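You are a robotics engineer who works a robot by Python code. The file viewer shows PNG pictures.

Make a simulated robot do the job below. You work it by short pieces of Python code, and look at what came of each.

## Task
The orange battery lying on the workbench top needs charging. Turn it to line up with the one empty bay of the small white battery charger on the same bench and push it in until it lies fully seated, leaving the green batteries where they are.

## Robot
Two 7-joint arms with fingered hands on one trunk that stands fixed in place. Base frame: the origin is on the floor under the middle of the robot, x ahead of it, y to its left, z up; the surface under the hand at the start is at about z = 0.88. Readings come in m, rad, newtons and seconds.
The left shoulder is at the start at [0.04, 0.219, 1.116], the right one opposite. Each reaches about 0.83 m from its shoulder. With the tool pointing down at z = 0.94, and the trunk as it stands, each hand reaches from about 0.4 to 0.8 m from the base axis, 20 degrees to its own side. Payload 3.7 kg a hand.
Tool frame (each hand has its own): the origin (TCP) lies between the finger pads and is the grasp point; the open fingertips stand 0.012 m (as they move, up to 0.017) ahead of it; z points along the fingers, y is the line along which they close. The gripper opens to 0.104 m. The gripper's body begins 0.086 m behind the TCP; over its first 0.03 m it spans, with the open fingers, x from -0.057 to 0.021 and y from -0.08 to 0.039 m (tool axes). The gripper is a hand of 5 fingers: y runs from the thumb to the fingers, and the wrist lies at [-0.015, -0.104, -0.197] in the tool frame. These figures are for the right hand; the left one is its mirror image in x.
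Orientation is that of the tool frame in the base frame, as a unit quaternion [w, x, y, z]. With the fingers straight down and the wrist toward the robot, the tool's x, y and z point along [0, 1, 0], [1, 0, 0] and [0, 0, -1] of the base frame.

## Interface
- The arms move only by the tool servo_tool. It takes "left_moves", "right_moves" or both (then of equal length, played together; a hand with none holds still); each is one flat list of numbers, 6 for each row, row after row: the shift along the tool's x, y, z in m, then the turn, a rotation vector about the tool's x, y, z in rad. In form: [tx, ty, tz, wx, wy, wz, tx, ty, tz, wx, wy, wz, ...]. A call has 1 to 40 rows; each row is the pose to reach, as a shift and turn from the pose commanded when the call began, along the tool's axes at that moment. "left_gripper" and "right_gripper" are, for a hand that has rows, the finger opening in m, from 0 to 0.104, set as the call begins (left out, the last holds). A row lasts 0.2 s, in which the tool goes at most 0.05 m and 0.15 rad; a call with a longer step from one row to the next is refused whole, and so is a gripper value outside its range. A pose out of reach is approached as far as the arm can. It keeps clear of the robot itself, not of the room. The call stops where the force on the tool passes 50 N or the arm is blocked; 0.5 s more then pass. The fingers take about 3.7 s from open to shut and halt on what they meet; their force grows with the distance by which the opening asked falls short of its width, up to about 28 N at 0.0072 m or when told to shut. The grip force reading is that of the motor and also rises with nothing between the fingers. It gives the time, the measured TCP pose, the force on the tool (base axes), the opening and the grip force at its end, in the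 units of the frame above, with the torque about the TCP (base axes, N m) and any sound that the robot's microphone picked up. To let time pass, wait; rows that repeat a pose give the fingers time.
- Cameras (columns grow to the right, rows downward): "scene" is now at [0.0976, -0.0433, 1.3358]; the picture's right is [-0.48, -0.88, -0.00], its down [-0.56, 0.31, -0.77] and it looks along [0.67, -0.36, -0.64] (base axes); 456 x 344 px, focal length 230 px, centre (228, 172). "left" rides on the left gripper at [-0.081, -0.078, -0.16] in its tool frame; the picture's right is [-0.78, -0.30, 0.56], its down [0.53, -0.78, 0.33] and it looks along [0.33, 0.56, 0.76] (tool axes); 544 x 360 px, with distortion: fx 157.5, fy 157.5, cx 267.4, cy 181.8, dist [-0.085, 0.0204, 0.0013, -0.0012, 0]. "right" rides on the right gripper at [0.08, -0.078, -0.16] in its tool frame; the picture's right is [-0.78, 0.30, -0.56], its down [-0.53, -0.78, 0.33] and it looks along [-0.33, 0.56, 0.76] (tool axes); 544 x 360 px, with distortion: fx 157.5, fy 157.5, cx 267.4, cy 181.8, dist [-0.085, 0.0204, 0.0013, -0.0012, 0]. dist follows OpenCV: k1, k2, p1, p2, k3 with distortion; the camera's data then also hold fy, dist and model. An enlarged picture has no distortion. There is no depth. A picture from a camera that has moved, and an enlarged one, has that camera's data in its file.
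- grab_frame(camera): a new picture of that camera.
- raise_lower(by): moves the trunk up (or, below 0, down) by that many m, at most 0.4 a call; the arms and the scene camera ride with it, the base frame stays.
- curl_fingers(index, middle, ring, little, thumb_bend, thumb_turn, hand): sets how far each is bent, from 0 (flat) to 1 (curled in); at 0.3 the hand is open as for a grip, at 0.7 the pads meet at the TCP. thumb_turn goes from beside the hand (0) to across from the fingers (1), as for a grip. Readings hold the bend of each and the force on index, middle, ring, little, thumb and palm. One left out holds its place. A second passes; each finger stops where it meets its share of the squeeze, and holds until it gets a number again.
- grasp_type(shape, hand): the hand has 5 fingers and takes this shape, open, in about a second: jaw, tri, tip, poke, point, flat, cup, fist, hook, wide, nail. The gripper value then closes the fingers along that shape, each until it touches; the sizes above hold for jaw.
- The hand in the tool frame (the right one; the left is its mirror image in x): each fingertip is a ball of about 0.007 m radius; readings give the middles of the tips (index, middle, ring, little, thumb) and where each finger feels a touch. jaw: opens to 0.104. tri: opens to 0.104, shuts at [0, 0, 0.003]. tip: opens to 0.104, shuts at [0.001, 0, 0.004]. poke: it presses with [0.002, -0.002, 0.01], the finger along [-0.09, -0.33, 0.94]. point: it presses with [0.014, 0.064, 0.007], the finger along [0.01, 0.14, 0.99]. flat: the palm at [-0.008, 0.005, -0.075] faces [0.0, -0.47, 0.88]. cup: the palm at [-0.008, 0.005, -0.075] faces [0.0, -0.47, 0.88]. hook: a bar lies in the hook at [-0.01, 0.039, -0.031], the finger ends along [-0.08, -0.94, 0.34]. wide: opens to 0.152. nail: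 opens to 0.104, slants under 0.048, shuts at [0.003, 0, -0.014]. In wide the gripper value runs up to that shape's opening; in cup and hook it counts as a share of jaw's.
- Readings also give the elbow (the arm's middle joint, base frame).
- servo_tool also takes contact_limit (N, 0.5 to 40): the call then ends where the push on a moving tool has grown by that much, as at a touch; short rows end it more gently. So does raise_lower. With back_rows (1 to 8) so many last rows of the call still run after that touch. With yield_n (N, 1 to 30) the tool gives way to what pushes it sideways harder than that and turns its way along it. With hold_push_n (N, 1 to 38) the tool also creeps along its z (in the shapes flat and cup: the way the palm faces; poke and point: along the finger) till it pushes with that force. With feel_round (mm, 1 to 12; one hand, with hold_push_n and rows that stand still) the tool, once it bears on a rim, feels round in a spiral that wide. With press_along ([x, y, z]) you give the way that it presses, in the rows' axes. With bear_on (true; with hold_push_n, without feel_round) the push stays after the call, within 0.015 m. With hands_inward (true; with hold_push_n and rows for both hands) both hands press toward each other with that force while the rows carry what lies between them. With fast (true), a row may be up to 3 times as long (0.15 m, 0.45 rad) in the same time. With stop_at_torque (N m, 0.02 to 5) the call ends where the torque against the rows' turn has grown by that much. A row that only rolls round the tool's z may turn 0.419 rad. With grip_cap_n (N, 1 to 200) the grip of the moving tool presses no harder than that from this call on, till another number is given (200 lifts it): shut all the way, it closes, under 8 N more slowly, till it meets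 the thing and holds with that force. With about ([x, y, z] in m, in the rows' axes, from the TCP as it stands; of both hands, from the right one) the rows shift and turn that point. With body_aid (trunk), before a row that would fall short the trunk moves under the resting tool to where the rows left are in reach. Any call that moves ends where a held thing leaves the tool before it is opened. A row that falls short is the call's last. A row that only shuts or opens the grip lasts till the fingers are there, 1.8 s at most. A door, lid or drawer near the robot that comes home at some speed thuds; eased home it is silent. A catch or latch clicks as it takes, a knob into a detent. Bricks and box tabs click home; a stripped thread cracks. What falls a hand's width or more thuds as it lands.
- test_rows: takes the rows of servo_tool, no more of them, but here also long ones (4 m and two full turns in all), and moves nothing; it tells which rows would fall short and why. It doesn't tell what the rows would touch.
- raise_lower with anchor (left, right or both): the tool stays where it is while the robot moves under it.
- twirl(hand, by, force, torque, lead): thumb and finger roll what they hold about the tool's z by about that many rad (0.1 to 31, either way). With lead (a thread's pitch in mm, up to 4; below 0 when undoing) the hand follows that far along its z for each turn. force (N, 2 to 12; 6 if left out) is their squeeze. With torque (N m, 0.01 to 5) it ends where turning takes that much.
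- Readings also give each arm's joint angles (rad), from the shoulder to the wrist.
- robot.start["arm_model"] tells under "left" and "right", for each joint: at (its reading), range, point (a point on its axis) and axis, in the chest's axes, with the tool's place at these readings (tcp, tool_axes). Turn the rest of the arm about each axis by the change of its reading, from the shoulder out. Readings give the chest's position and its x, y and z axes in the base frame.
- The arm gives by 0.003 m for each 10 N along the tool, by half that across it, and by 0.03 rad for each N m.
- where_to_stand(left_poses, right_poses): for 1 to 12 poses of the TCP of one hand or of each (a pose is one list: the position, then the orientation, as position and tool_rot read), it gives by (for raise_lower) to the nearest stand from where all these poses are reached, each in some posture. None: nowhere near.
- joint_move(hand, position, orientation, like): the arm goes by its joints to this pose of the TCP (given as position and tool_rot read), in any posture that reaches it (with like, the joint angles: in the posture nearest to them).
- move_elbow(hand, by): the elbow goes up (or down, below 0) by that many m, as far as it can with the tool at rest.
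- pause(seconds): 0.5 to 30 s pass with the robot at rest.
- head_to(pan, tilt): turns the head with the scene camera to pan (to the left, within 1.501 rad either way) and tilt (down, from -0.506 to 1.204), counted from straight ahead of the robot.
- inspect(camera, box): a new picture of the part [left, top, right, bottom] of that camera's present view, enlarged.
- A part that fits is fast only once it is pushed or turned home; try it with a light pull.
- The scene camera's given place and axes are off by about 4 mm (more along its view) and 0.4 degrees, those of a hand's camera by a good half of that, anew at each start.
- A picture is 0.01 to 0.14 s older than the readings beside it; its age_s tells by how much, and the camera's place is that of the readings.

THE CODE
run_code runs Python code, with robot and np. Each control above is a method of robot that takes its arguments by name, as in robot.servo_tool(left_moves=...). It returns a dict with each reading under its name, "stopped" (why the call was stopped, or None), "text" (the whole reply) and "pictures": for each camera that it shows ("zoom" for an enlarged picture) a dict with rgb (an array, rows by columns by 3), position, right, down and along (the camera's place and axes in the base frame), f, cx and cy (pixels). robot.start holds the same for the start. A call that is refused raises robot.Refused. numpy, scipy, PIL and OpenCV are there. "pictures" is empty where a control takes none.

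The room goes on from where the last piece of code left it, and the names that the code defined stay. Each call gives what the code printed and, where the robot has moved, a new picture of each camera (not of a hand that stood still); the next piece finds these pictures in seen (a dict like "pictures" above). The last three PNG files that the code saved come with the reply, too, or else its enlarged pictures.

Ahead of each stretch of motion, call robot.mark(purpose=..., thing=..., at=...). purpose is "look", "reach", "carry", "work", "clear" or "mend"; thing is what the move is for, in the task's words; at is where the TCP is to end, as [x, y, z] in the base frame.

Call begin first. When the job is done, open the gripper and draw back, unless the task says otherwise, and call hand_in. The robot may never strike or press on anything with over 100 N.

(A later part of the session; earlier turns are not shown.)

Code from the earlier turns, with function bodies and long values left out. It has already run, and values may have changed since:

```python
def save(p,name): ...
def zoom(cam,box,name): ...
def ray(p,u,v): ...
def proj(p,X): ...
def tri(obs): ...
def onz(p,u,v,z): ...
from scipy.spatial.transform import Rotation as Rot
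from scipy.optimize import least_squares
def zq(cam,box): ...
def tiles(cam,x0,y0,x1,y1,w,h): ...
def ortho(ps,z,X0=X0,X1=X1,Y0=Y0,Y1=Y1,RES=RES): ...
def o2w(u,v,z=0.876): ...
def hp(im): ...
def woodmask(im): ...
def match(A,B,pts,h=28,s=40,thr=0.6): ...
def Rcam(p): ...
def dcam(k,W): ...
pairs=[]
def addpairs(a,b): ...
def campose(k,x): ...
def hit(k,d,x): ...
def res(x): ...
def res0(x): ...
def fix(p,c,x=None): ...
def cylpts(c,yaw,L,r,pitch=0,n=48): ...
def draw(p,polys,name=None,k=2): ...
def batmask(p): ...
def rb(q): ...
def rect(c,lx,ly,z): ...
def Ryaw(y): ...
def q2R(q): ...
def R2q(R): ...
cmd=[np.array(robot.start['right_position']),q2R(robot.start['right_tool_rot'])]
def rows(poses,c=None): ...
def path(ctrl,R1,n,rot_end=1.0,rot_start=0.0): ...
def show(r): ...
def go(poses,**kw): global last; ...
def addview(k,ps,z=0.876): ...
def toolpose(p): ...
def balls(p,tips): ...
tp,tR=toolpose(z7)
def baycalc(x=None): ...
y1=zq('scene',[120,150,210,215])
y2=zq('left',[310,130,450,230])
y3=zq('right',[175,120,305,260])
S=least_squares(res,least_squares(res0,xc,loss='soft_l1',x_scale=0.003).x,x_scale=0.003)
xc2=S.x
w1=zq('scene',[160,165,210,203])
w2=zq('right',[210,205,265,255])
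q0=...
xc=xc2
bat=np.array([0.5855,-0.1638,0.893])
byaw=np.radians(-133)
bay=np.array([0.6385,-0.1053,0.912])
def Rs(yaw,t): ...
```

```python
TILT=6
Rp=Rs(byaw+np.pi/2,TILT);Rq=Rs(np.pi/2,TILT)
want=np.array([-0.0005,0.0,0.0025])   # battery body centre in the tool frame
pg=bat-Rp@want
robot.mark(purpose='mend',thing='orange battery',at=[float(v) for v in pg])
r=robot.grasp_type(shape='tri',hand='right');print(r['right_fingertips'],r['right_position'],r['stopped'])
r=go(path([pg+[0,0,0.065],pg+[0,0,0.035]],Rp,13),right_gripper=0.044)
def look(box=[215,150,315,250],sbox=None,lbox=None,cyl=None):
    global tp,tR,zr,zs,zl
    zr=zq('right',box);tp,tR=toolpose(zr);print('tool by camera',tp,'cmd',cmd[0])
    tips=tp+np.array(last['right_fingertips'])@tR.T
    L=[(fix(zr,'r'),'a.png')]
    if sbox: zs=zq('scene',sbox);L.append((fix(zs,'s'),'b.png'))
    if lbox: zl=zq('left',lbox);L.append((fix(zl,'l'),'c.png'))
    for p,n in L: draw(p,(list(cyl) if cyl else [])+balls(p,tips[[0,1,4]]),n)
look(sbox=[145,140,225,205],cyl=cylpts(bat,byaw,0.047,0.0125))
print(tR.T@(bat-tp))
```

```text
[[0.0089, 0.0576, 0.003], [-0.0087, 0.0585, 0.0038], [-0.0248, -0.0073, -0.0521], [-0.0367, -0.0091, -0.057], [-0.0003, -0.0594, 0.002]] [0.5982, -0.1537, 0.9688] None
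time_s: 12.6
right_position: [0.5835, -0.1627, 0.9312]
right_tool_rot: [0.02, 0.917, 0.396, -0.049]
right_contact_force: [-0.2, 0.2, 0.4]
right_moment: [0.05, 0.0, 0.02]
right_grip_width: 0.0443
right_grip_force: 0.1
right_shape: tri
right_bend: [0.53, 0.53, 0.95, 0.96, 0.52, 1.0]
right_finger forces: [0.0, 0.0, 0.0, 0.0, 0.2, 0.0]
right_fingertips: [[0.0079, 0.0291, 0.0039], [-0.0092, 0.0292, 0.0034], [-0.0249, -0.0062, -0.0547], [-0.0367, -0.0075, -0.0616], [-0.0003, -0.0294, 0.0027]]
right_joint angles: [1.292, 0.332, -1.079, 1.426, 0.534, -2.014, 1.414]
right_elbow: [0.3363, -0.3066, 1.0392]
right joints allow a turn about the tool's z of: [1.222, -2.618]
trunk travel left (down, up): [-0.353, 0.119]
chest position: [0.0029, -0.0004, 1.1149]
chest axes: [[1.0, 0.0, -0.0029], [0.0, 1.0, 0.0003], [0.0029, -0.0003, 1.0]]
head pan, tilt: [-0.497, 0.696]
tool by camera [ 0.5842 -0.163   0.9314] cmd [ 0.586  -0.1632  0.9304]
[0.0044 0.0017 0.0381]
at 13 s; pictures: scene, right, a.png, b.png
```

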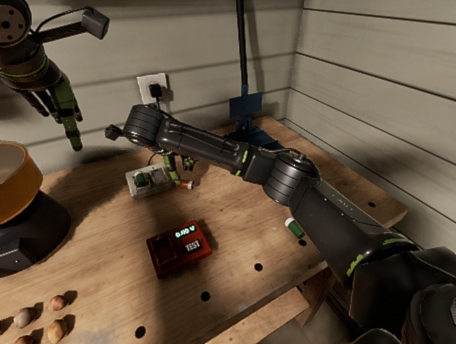

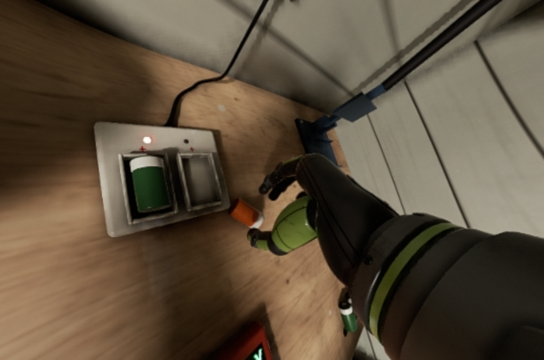

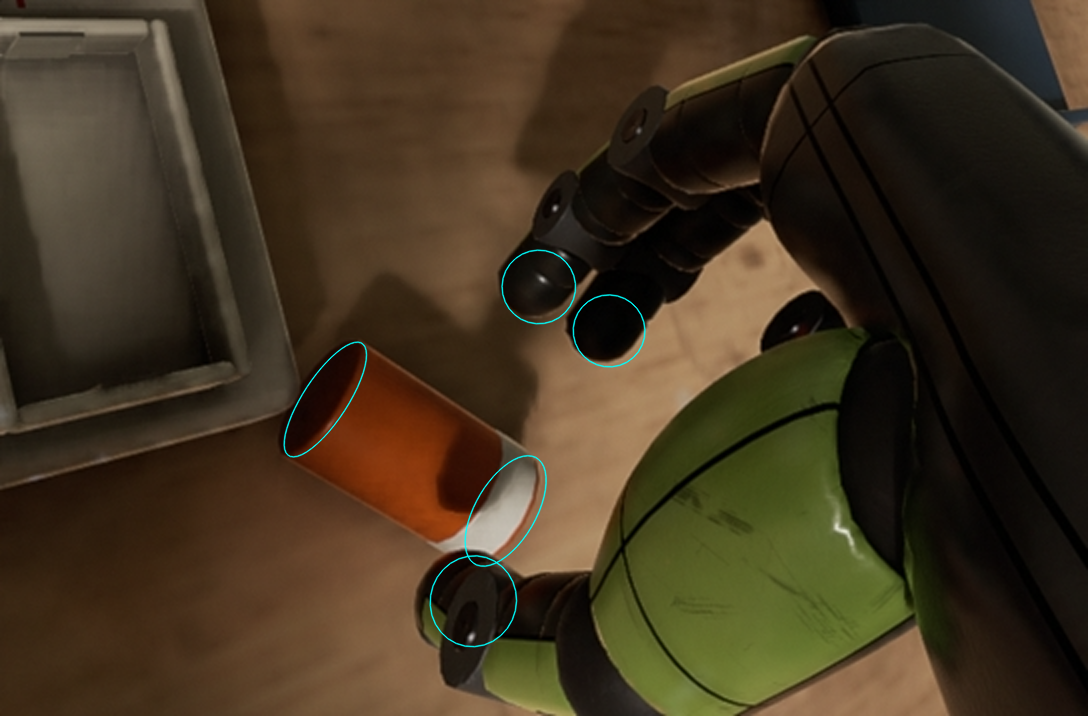

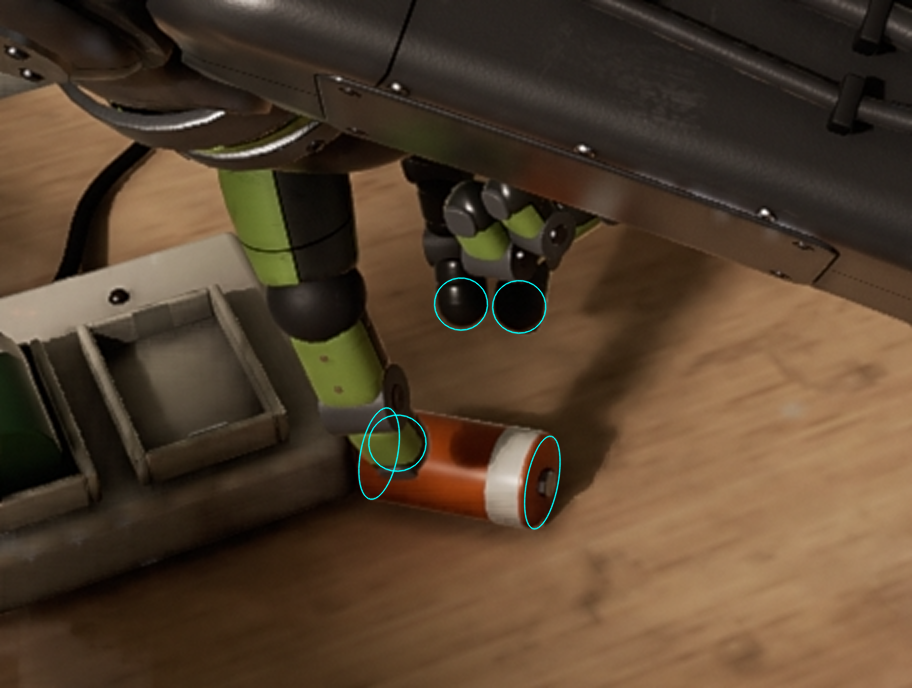

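```python
addview('r3',tiles('right',0,60,330,360,90,60))
for k in('r0','s0','l0','r1','r2'): addpairs(k,'r3')
S=least_squares(res,least_squares(res0,xc,loss='soft_l1',x_scale=0.003).x,x_scale=0.003);xc3=S.x
xl=least_squares(res0,xc,loss='soft_l1',x_scale=0.003).x
print(xc3[:18].reshape(3,6),xc3[18],xl[18])
for a_,b_,da,db in pairs: print(a_,b_,np.median((hit(a_,da,xc)-hit(b_,db,xc)),0),np.median(np.abs(hit(a_,da,xc3)-hit(b_,db,xc3)),0))
for x_ in (xc,xc3,xl):
    print('mid',tri([(fix(y1,'s',x_),330,181),(fix(y2,'l',x_),322,183),(fix(y3,'r',x_),267,277),(fix(zr,'r',x_),205,226)]),baycalc(x_).mean(0))
u1=zq('right',[110,125,240,235]);draw(u1,[],'a.png')
draw(fix(u1,'r',xc3),[rect(baycalc(xc3).mean(0),0.064,0.039,baycalc(xc3).mean(0)[2])]+list(cylpts(baycalc(xc3).mean(0)+[0,0.049,0.003],0,0.047,0.0125)),'b.png')
```

```text
r0 r3 82
s0 r3 45
l0 r3 50
r1 r3 35
r2 r3 18
[[-0.001   0.0023  0.0047  0.0101 -0.0044  0.0041]
 [-0.0019  0.0003  0.0026  0.0007  0.0015  0.001 ]
 [ 0.0022  0.002   0.0059 -0.0022  0.0029  0.0004]] 0.8753501937197643 0.8738703044064879
s0 r0 [-0. -0.  0.] [0.0001 0.0001 0.    ]
s0 l0 [-0. -0.  0.] [0.0001 0.0002 0.    ]
r0 l0 [0.0001 0.     0.    ] [0.0001 0.0002 0.    ]
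r0 r1 [-0. -0.  0.] [0.0003 0.0004 0.    ]
s0 r1 [-0.0001 -0.0001  0.    ] [0.0002 0.0005 0.    ]
l0 r1 [0.     0.0001 0.    ] [0.0003 0.0003 0.    ]
r0 r2 [0.0001 0.0001 0.    ] [0.0002 0.0004 0.    ]
s0 r2 [0.0002 0.0001 0.    ] [0.0002 0.0005 0.    ]
l0 r2 [0. 0. 0.] [0.0001 0.0004 0.    ]
r1 r2 [-0.0001 -0.0001  0.    ] [0.0005 0.0003 0.    ]
r0 r3 [-0.0002 -0.0016  0.    ] [0.0002 0.0003 0.    ]
s0 r3 [-0.0001 -0.0016  0.    ] [0.0002 0.0004 0.    ]
l0 r3 [-0.0001 -0.0017  0.    ] [0.0002 0.0004 0.    ]
r1 r3 [-0.0001 -0.0015  0.    ] [0.0003 0.0002 0.    ]
r2 r3 [-0.0004 -0.0018  0.    ] [0.0001 0.0009 0.    ]
mid (array([ 0.5862, -0.1643,  0.8915]), array([0.0006, 0.0014, 0.0005, 0.001 ])) [ 0.638  -0.1057  0.9127]
mid (array([ 0.5863, -0.1639,  0.887 ]), array([0.0005, 0.0012, 0.0007, 0.0005])) [ 0.6384 -0.1051  0.9074]
mid (array([ 0.5862, -0.1639,  0.8856]), array([0.0005, 0.0012, 0.0007, 0.0004])) [ 0.6383 -0.1051  0.9059]
at 13 s; pictures: a.png, b.png
```

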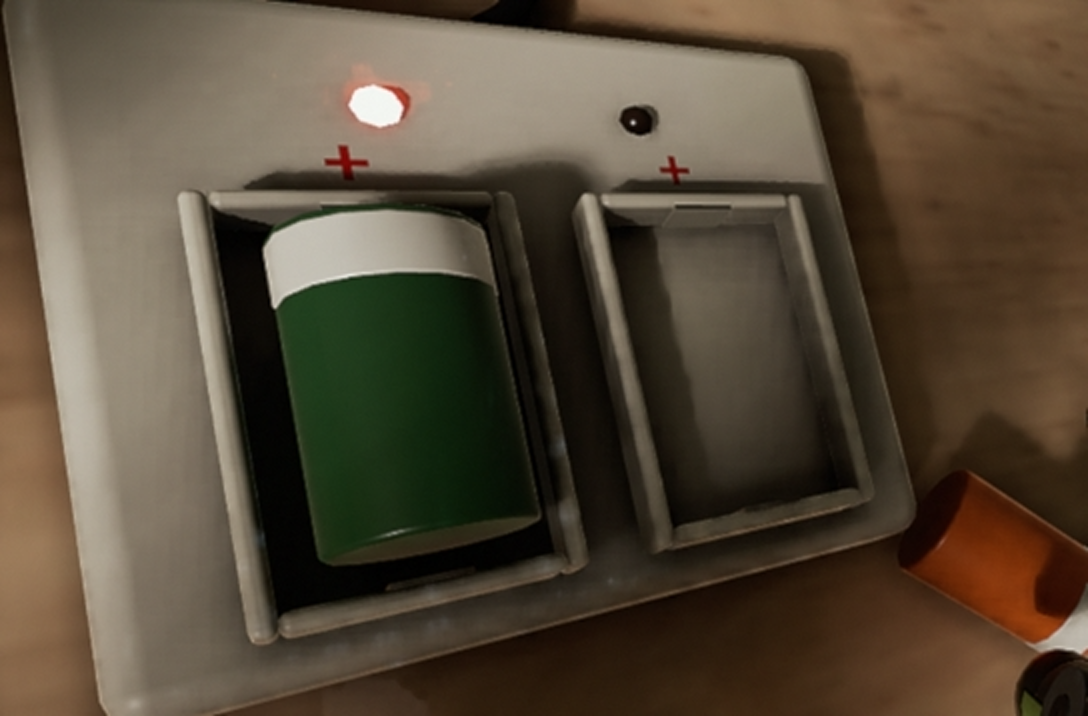

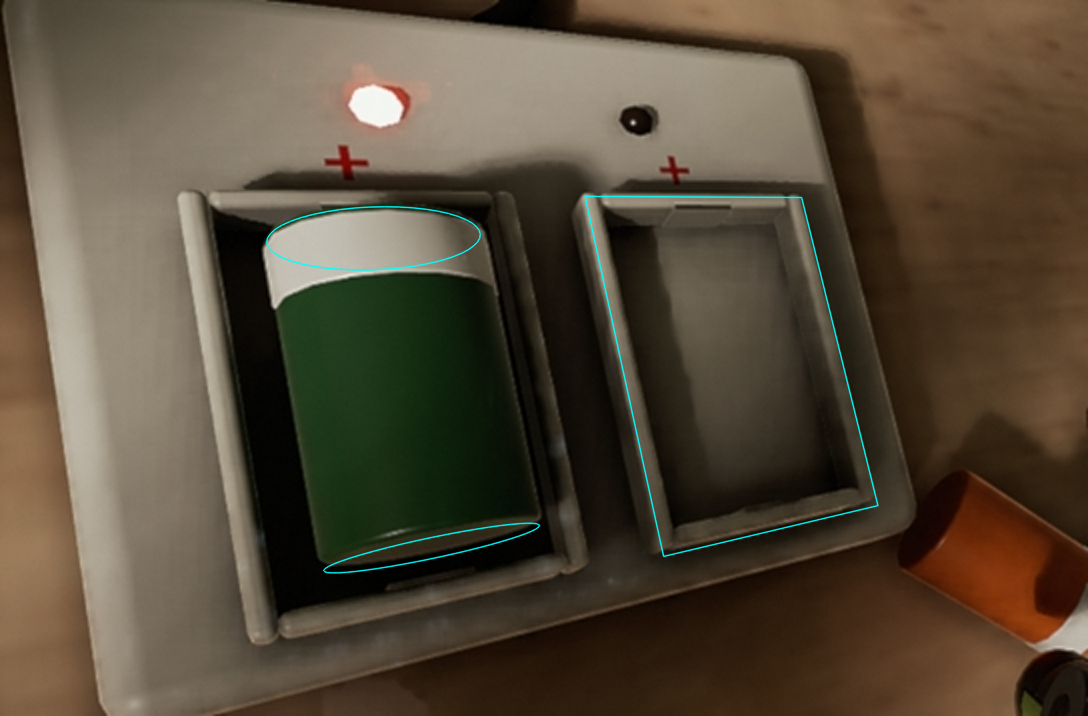

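```python
tips=tp+np.array(last['right_fingertips'])@tR.T
print(tips[[0,1,4]])
for x_ in (xc2,xc3):
    s_,r_=fix(zs,'s',x_),fix(zr,'r',x_)
    I=tri([(s_,231,151),(r_,268.5,141.5)]);M=tri([(s_,260,152.5),(r_,303,163)])
    Bc=tri([(fix(y1,'s',x_),329.5,180.5),(r_,205,226)])
    print(I,M,Bc,Bc[0]-(I[0]+M[0])/2)
```

```text
[[ 0.6105 -0.1776  0.9265]
 [ 0.5989 -0.19    0.9288]
 [ 0.5624 -0.1433  0.9289]]
(array([ 0.6112, -0.1782,  0.926 ]), array([0.0001, 0.0001])) (array([ 0.5998, -0.1907,  0.9281]), array([0.0001, 0.0001])) (array([ 0.5867, -0.1635,  0.8919]), array([0.0005, 0.0005])) [-0.0188  0.021  -0.0351]
(array([ 0.611 , -0.1779,  0.9215]), array([0.0003, 0.0003])) (array([ 0.5998, -0.1903,  0.9236]), array([0.0003, 0.0003])) (array([ 0.5866, -0.1633,  0.8874]), array([0., 0.])) [-0.0188  0.0208 -0.0352]
at 13 s; pictures: none, as the robot has not moved
```

```python
xc=xc2
d=np.array([0.0022,0.0005,-0.0363])
robot.mark(purpose='mend',thing='orange battery',at=[float(v) for v in tp+d])
r=go(path([cmd[0]+d],Rp,6),contact_limit=4)
if not r['stopped']:
    r=go([(cmd[0],Rp)],right_gripper=0.012,grip_cap_n=9)
look(box=[225,160,305,245],sbox=[155,155,215,200],cyl=cylpts(bat,byaw,0.047,0.0125))
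```

```text
time_s: 14.7
right_position: [0.5871, -0.1608, 0.8954]
right_tool_rot: [0.02, 0.917, 0.396, -0.05]
right_contact_force: [-0.3, 0.2, 0.2]
right_moment: [-0.03, 0.0, 0.02]
right_grip_width: 0.0443
right_grip_force: 0.0
right_shape: tri
right_bend: [0.53, 0.53, 0.95, 0.96, 0.52, 1.0]
right_finger forces: [0.1, 0.1, 0.0, 0.1, 0.1, 0.0]
right_fingertips: [[0.0079, 0.0291, 0.0039], [-0.0092, 0.0292, 0.0034], [-0.0249, -0.0062, -0.0547], [-0.0367, -0.0075, -0.0616], [-0.0003, -0.0294, 0.0027]]
right_joint angles: [1.229, 0.33, -1.098, 1.41, 0.496, -1.957, 1.433]
right_elbow: [0.3302, -0.308, 1.0242]
right joints allow a turn about the tool's z of: [1.047, -2.618]
trunk travel left (down, up): [-0.353, 0.119]
chest position: [0.0029, -0.0004, 1.115]
chest axes: [[1.0, 0.0, -0.0029], [0.0, 1.0, 0.0003], [0.0029, -0.0003, 1.0]]
head pan, tilt: [-0.497, 0.696]
time_s: 16.0
right_position: [0.5873, -0.1604, 0.8949]
right_tool_rot: [0.02, 0.917, 0.396, -0.05]
right_contact_force: [-0.1, -0.6, -0.5]
right_mean force: [-0.14, 0.03, 0.44]
right_moment: [-0.01, -0.01, -0.01]
right_grip_width: 0.0216
right_grip_force: 8.8
right_shape: tri
right_bend: [0.63, 0.63, 0.98, 0.99, 0.61, 1.0]
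right_finger forces: [4.3, 3.7, 0.0, 0.0, 7.9, 0.1]
right_fingertips: [[0.0092, 0.0172, 0.0043], [-0.009, 0.0174, 0.0038], [-0.0251, -0.0074, -0.0599], [-0.0361, -0.0078, -0.0655], [0.0001, -0.018, 0.0032]]
right_touch: [[0.0091, 0.0114, 0.0033], [-0.0086, 0.0119, 0.0038], -, -, [-0.0001, -0.0132, 0.0032]]
right_joint angles: [1.229, 0.328, -1.098, 1.408, 0.496, -1.957, 1.433]
right_elbow: [0.3302, -0.304, 1.024]
right joints allow a turn about the tool's z of: [1.047, -2.618]
trunk travel left (down, up): [-0.353, 0.119]
chest position: [0.0029, -0.0003, 1.115]
chest axes: [[1.0, 0.0, -0.003], [0.0, 1.0, 0.0003], [0.003, -0.0003, 1.0]]
head pan, tilt: [-0.497, 0.696]
tool by camera [ 0.5856 -0.1612  0.8951] cmd [ 0.5882 -0.1627  0.8941]
at 16 s; pictures: scene, right, a.png, b.png
```

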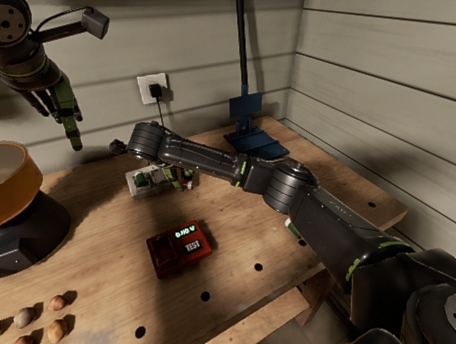

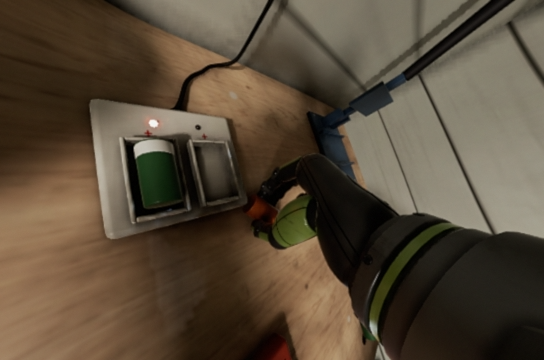

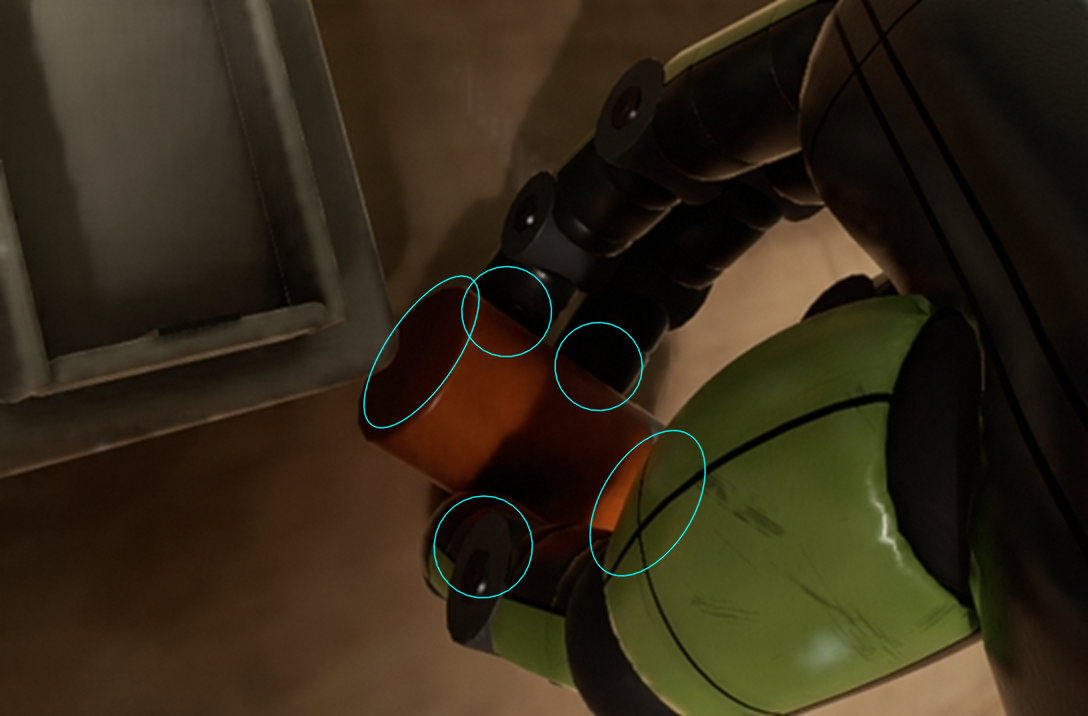

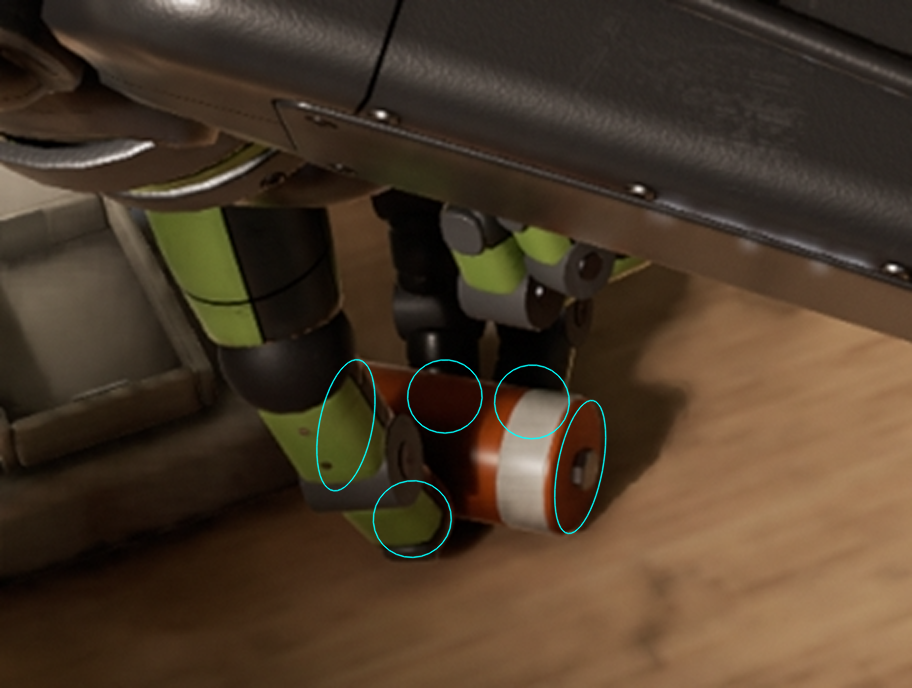

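```python
zr0=zr;tp0,tR0=tp,tR
inh=tR.T@(bat-tp)+[0,-0.001,0];print(inh)
robot.mark(purpose='carry',thing='orange battery',at=[0.638,-0.105,0.922])
r=go(path([cmd[0]+[-0.002,-0.002,0.022]],Rp,5))
look(box=[225,160,305,245],sbox=[155,148,215,193],cyl=cylpts(bat+[-0.002,-0.002,0.022],byaw,0.047,0.0125))
```

```text
[-0.0017  0.0007  0.0022]
time_s: 17.6
right_position: [0.5846, -0.1639, 0.9179]
right_tool_rot: [0.02, 0.917, 0.396, -0.05]
right_contact_force: [1.1, -0.3, -0.6]
right_moment: [0.0, 0.0, 0.02]
right_grip_width: 0.0213
right_grip_force: 9.4
right_shape: tri
right_bend: [0.63, 0.63, 1.0, 1.0, 0.61, 1.0]
right_finger forces: [4.2, 3.8, 0.1, 0.0, 7.9, 0.1]
right_fingertips: [[0.0099, 0.0156, 0.0035], [-0.009, 0.0174, 0.0038], [-0.0253, -0.0044, -0.066], [-0.0367, -0.0062, -0.0699], [0.0001, -0.018, 0.0032]]
right_touch: [[0.0094, 0.0126, 0.0039], [-0.0093, 0.0122, 0.0037], -, -, [0.0005, -0.0136, 0.0033]]
right_joint angles: [1.26, 0.333, -1.075, 1.428, 0.511, -1.997, 1.414]
right_elbow: [0.3352, -0.3054, 1.0317]
right joints allow a turn about the tool's z of: [1.222, -2.618]
trunk travel left (down, up): [-0.353, 0.119]
chest position: [0.003, -0.0004, 1.115]
chest axes: [[1.0, 0.0, -0.003], [0.0, 1.0, 0.0003], [0.003, -0.0003, 1.0]]
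head pan, tilt: [-0.497, 0.696]
tool by camera [ 0.5854 -0.1639  0.9177] cmd [ 0.5862 -0.1647  0.9161]
at 18 s; pictures: scene, right, a.png, b.png
```

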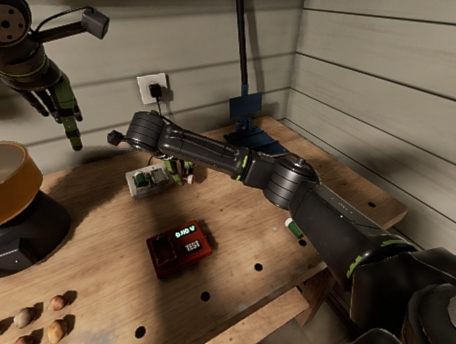

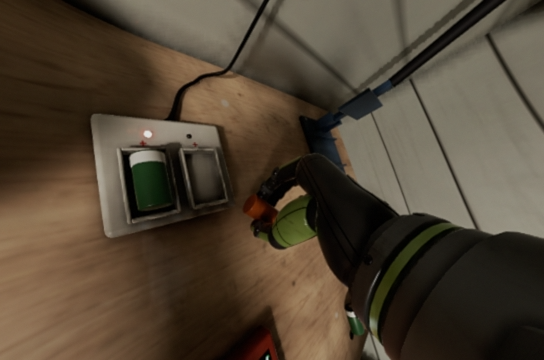

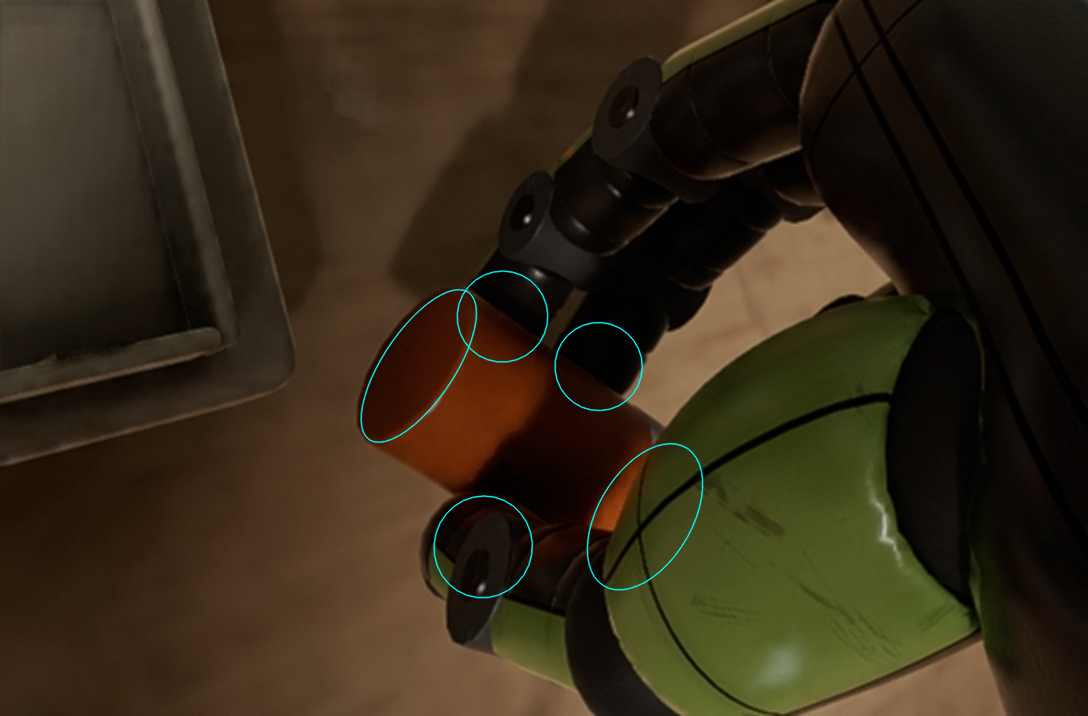

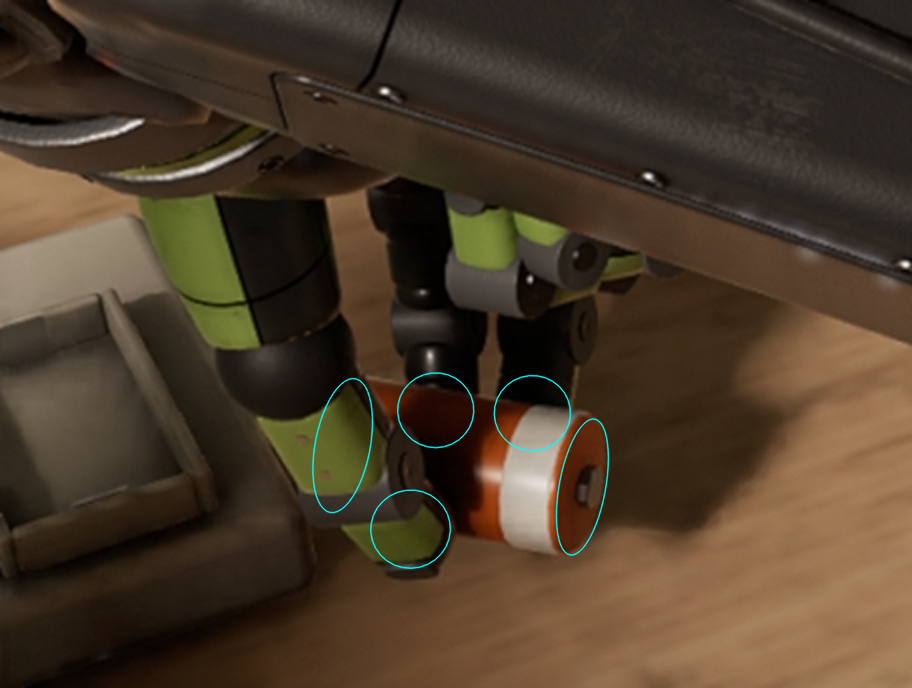

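```python
inh=np.array([-0.001,-0.0004,0.0028])
bay=np.array([0.6385,-0.1053,0.9122])
above=bay+[0,0,0.0125+0.008]-Rq@inh
pa=above-[-0.0008,0.001,0.0013]
poses=path([cmd[0]+[0.003,0,0.04],pa+[-0.008,-0.015,0.016],pa],Rq,25)
t=robot.test_rows(right_moves=rows(poses))['text'];print(t)
if t.startswith('every row'):
    r=go(poses)
    tp,tR=toolpose(zq('right',[200,130,320,270]))
    look(box=[200,130,320,270],sbox=[115,135,195,205],lbox=[315,130,400,210],cyl=list(cylpts(tp+tR@inh,0,0.047,0.0125))+[rect(bay,0.064,0.039,bay[2])])
    print(tp+tR@inh)
```

```text
every row is in reach
right fingertips at the last pose, as now bent (base frame): [[0.628, -0.09, 0.93], [0.646, -0.089, 0.932], [0.654, -0.11, 1.002], [0.666, -0.111, 1.008], [0.637, -0.125, 0.932]]
time_s: 23.5
right_position: [0.6361, -0.1063, 0.9344]
right_tool_rot: [0.051, 0.002, 0.999, 0.0]
right_contact_force: [0.7, 0.0, -0.3]
right_moment: [-0.02, -0.01, 0.01]
right_grip_width: 0.0224
right_grip_force: 8.9
right_shape: tri
right_bend: [0.63, 0.63, 1.0, 1.0, 0.6, 1.0]
right_finger forces: [4.2, 3.8, 0.0, 0.1, 8.0, 0.1]
right_fingertips: [[0.0081, 0.0156, 0.0033], [-0.0083, 0.0169, 0.0046], [-0.0253, -0.0044, -0.066], [-0.0367, -0.0059, -0.0712], [0.0003, -0.0185, 0.0022]]
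right_touch: [[0.0084, 0.0112, 0.0039], [-0.0087, 0.0117, 0.0044], -, -, [-0.0001, -0.0131, 0.0017]]
right_joint angles: [1.398, 0.246, -0.89, 0.689, 1.538, -1.51, -1.241]
right_elbow: [0.3512, -0.2815, 1.0727]
right joints allow a turn about the tool's z of: [2.793, -0.175]
trunk travel left (down, up): [-0.353, 0.119]
chest position: [0.0033, -0.0005, 1.1152]
chest axes: [[1.0, 0.0, -0.0033], [0.0, 1.0, 0.0004], [0.0033, -0.0004, 1.0]]
head pan, tilt: [-0.497, 0.696]
tool by camera [ 0.637  -0.1055  0.9326] cmd [ 0.638  -0.1059  0.9341]
[ 0.6383 -0.1059  0.9299]
at 23 s; pictures: scene, right, a.png, b.png, c.png
```

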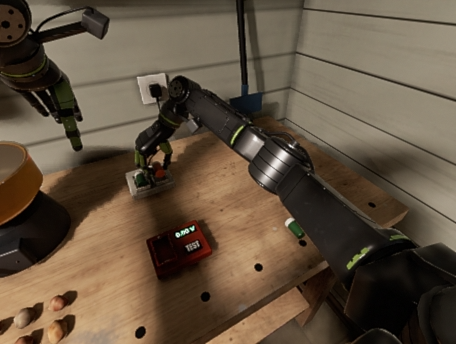

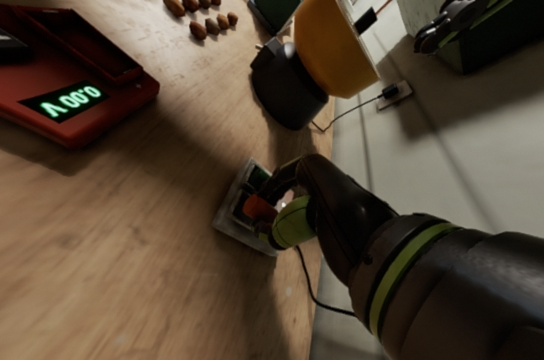

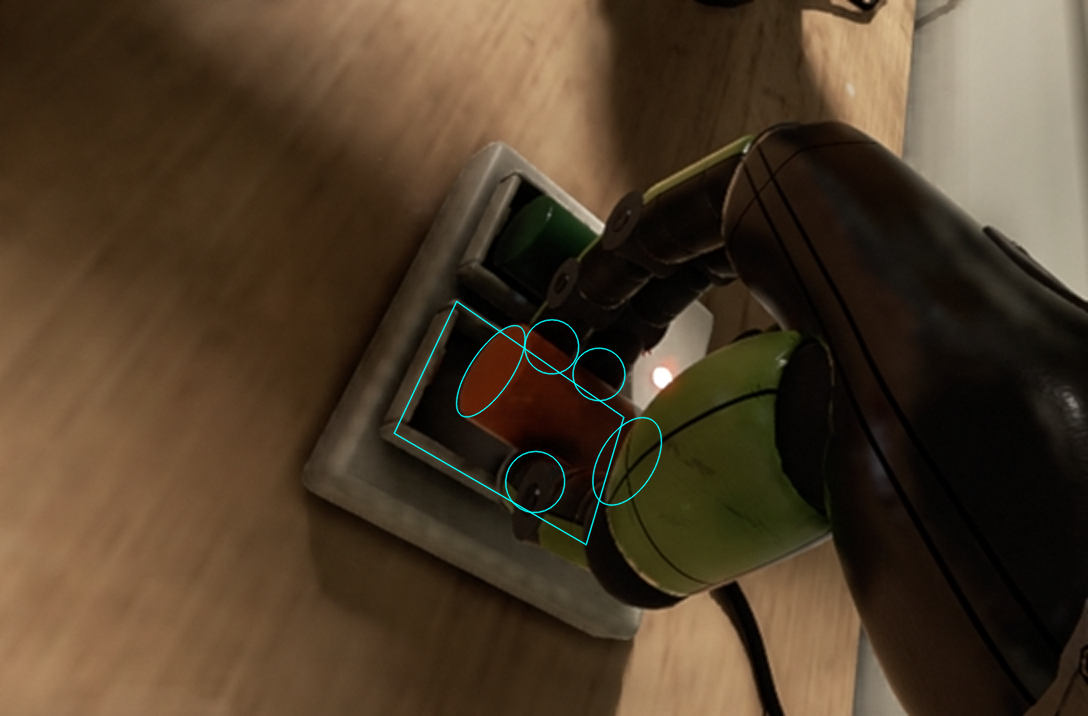

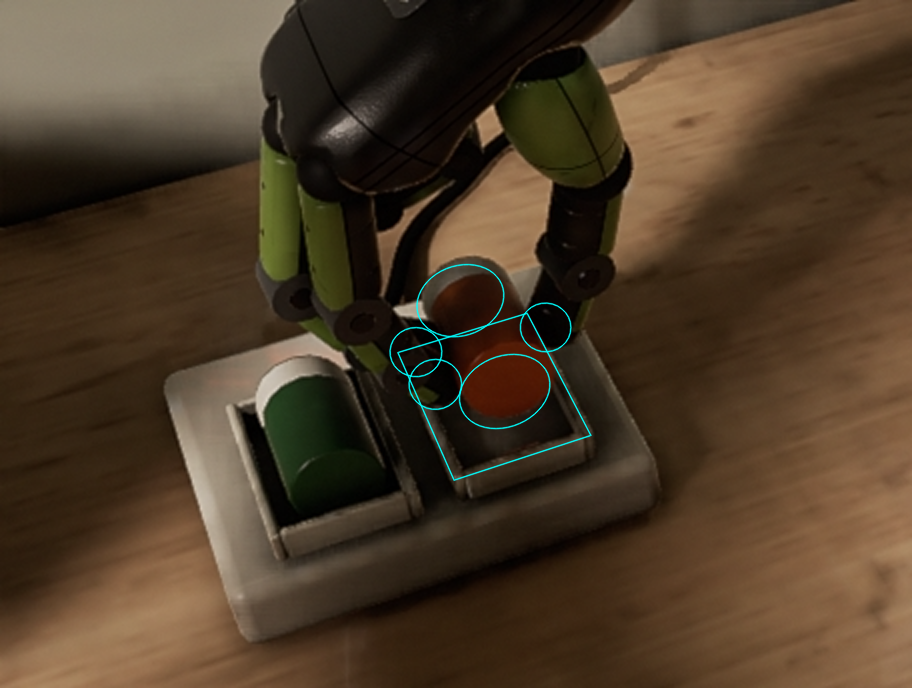

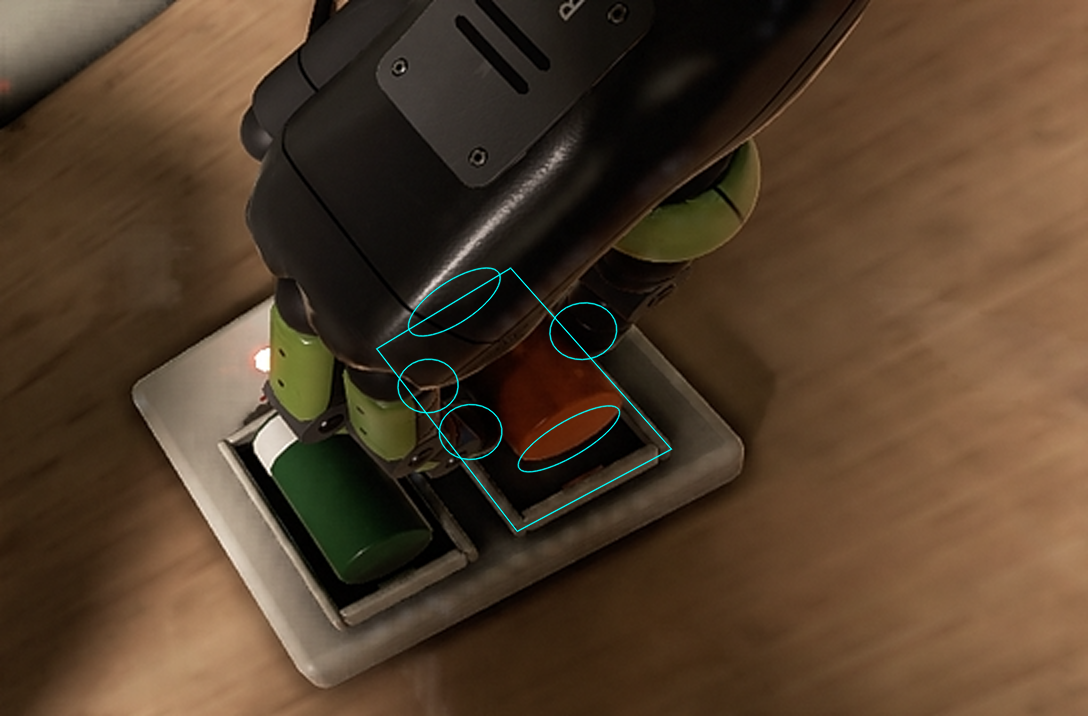

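```python
s_,l_,r_=fix(zs,'s'),fix(zl,'l'),fix(zr,'r')
E=tri([(s_,254.5,189.5),(l_,285,214),(r_,244.5,185)])
FL=tri([(s_,229.5,238.5),(l_,259.5,264),(r_,224.5,154.5)]);FR=tri([(s_,293,217.5),(l_,332.5,223.5),(r_,193,215.5)])
print(E,FL,FR,E[0]-(FL[0]+FR[0])/2)
E2=tri([(s_,254.5,189.5),(l_,285,214)]);F2=(tri([(s_,229.5,238.5),(l_,259.5,264)])[0]+tri([(s_,293,217.5),(l_,332.5,223.5)])[0])/2
print(E2,F2,E2[0]-F2)
def bright(p,g=0.55):
    q=dict(p);q['rgb']=(255*(np.asarray(p['rgb'])/255.)**g).astype(np.uint8);return q
v1=fix(zq('scene',[140,155,178,190]),'s');v2=fix(zq('left',[340,155,385,195]),'l');v3=fix(zq('right',[225,178,290,240]),'r')
for p,n in((v1,'a.png'),(v2,'b.png'),(v3,'c.png')): draw(bright(p),cylpts(E2[0]+[0.0235,0,0],0,0.047,0.0125),n)
```

```text
(array([ 0.6146, -0.1076,  0.9333]), array([0.0004, 0.0011, 0.0012])) (array([ 0.6071, -0.0875,  0.9109]), array([0.0007, 0.0007, 0.0009])) (array([ 0.6066, -0.1243,  0.9115]), array([0.0008, 0.0009, 0.0017])) [ 0.0077 -0.0018  0.0221]
(array([ 0.616 , -0.1078,  0.9324]), array([0.0003, 0.0003])) [ 0.6072 -0.1056  0.9118] [ 0.0088 -0.0023  0.0206]
at 23 s; pictures: a.png, b.png, c.png
```

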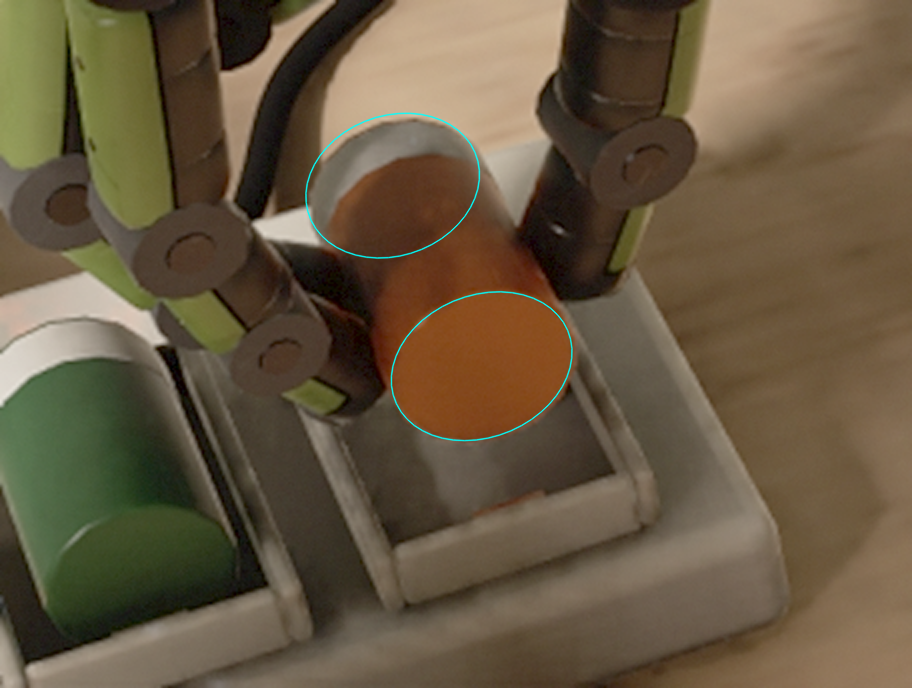

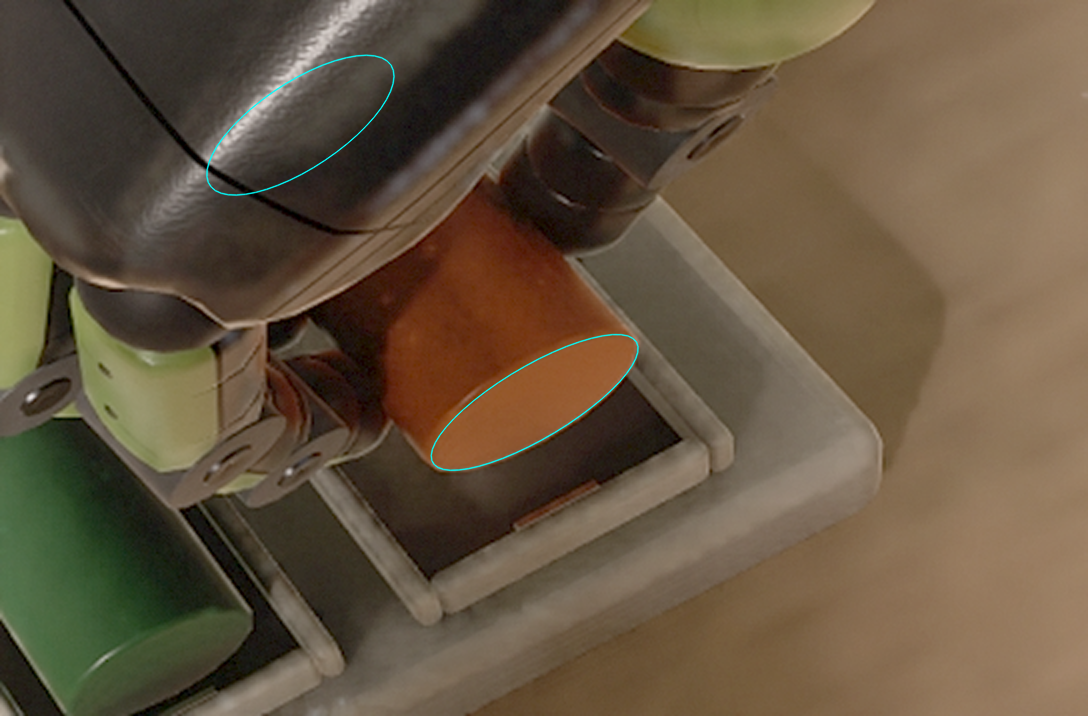

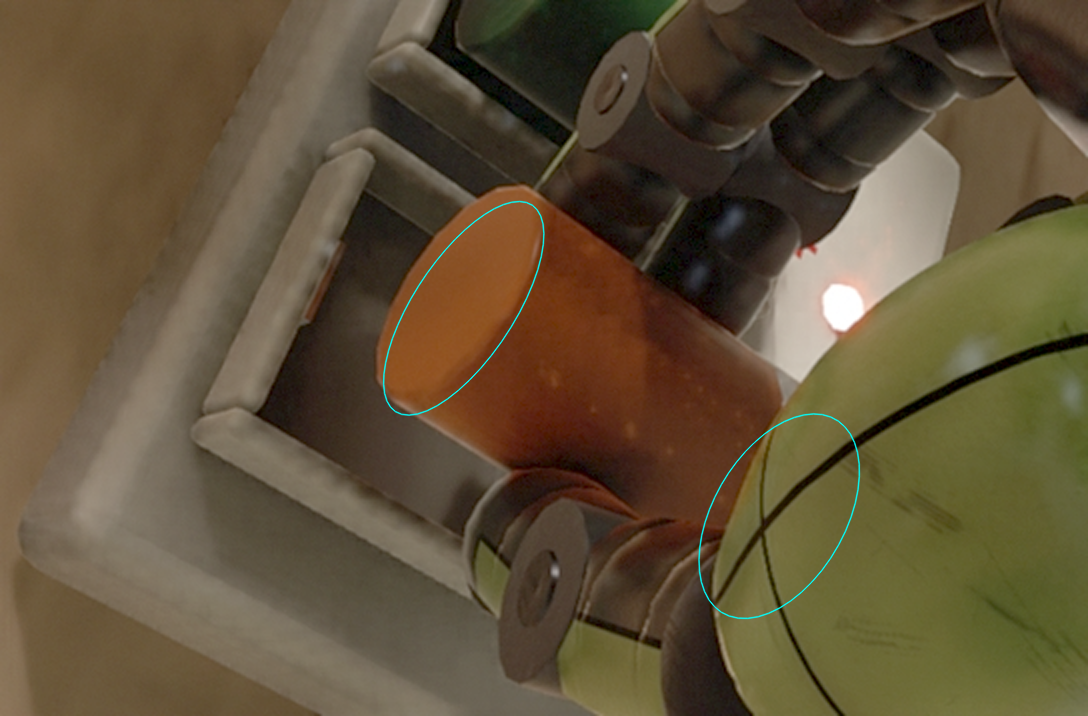

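```python
p1=cmd[0]+[-0.0015,0.002,0]
poses=[(cmd[0]+[-0.0009,0.0012,-0.002],Rq),(p1+[0,0,-0.005],Rq)]+[(p1+[0,0,-z],Rq) for z in (0.008,0.0105,0.0125,0.0145,0.0165,0.0185)]
r=go(poses,contact_limit=3)
def three():
    global v1,v2,v3
    v1=fix(zq('scene',[130,152,180,194]),'s');v2=fix(zq('left',[325,145,390,205]),'l');v3=fix(zq('right',[215,165,300,250]),'r')
    for p,n in((v1,'a.png'),(v2,'b.png'),(v3,'c.png')): draw(bright(p,0.7),[],n)
three()
```

```text
time_s: 25.3
right_position: [0.6345, -0.1055, 0.9245]
right_tool_rot: [0.051, 0.002, 0.999, 0.0]
right_contact_force: [0.9, -0.5, 1.1]
right_moment: [-0.01, 0.01, 0.01]
right_grip_width: 0.0225
right_grip_force: 8.9
right_shape: tri
right_bend: [0.63, 0.63, 1.0, 1.0, 0.61, 1.0]
right_finger forces: [6.3, 3.4, 0.0, 0.0, 8.0, 0.0]
right_fingertips: [[0.0089, 0.0159, 0.0035], [-0.0077, 0.017, 0.0031], [-0.0253, -0.0044, -0.066], [-0.0367, -0.0059, -0.0712], [0.0003, -0.0185, 0.0022]]
right_touch: [[0.0085, 0.0124, 0.0062], [-0.009, 0.0107, 0.003], -, -, [-0.0007, -0.0143, 0.0019]]
right_joint angles: [1.374, 0.251, -0.888, 0.716, 1.531, -1.497, -1.234]
right_elbow: [0.3472, -0.2821, 1.0669]
right joints allow a turn about the tool's z of: [2.967, -0.175]
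trunk travel left (down, up): [-0.353, 0.119]
chest position: [0.0033, -0.0007, 1.1152]
chest axes: [[1.0, -0.0001, -0.0033], [0.0001, 1.0, 0.0006], [0.0033, -0.0006, 1.0]]
head pan, tilt: [-0.497, 0.696]
stopped in row 6 (right hand): the force on the tool changed by as much as was asked; the commanded pose now lies on the row's line, as far along as the tool got
at 25 s; pictures: scene, right, a.png, b.png, c.png
```

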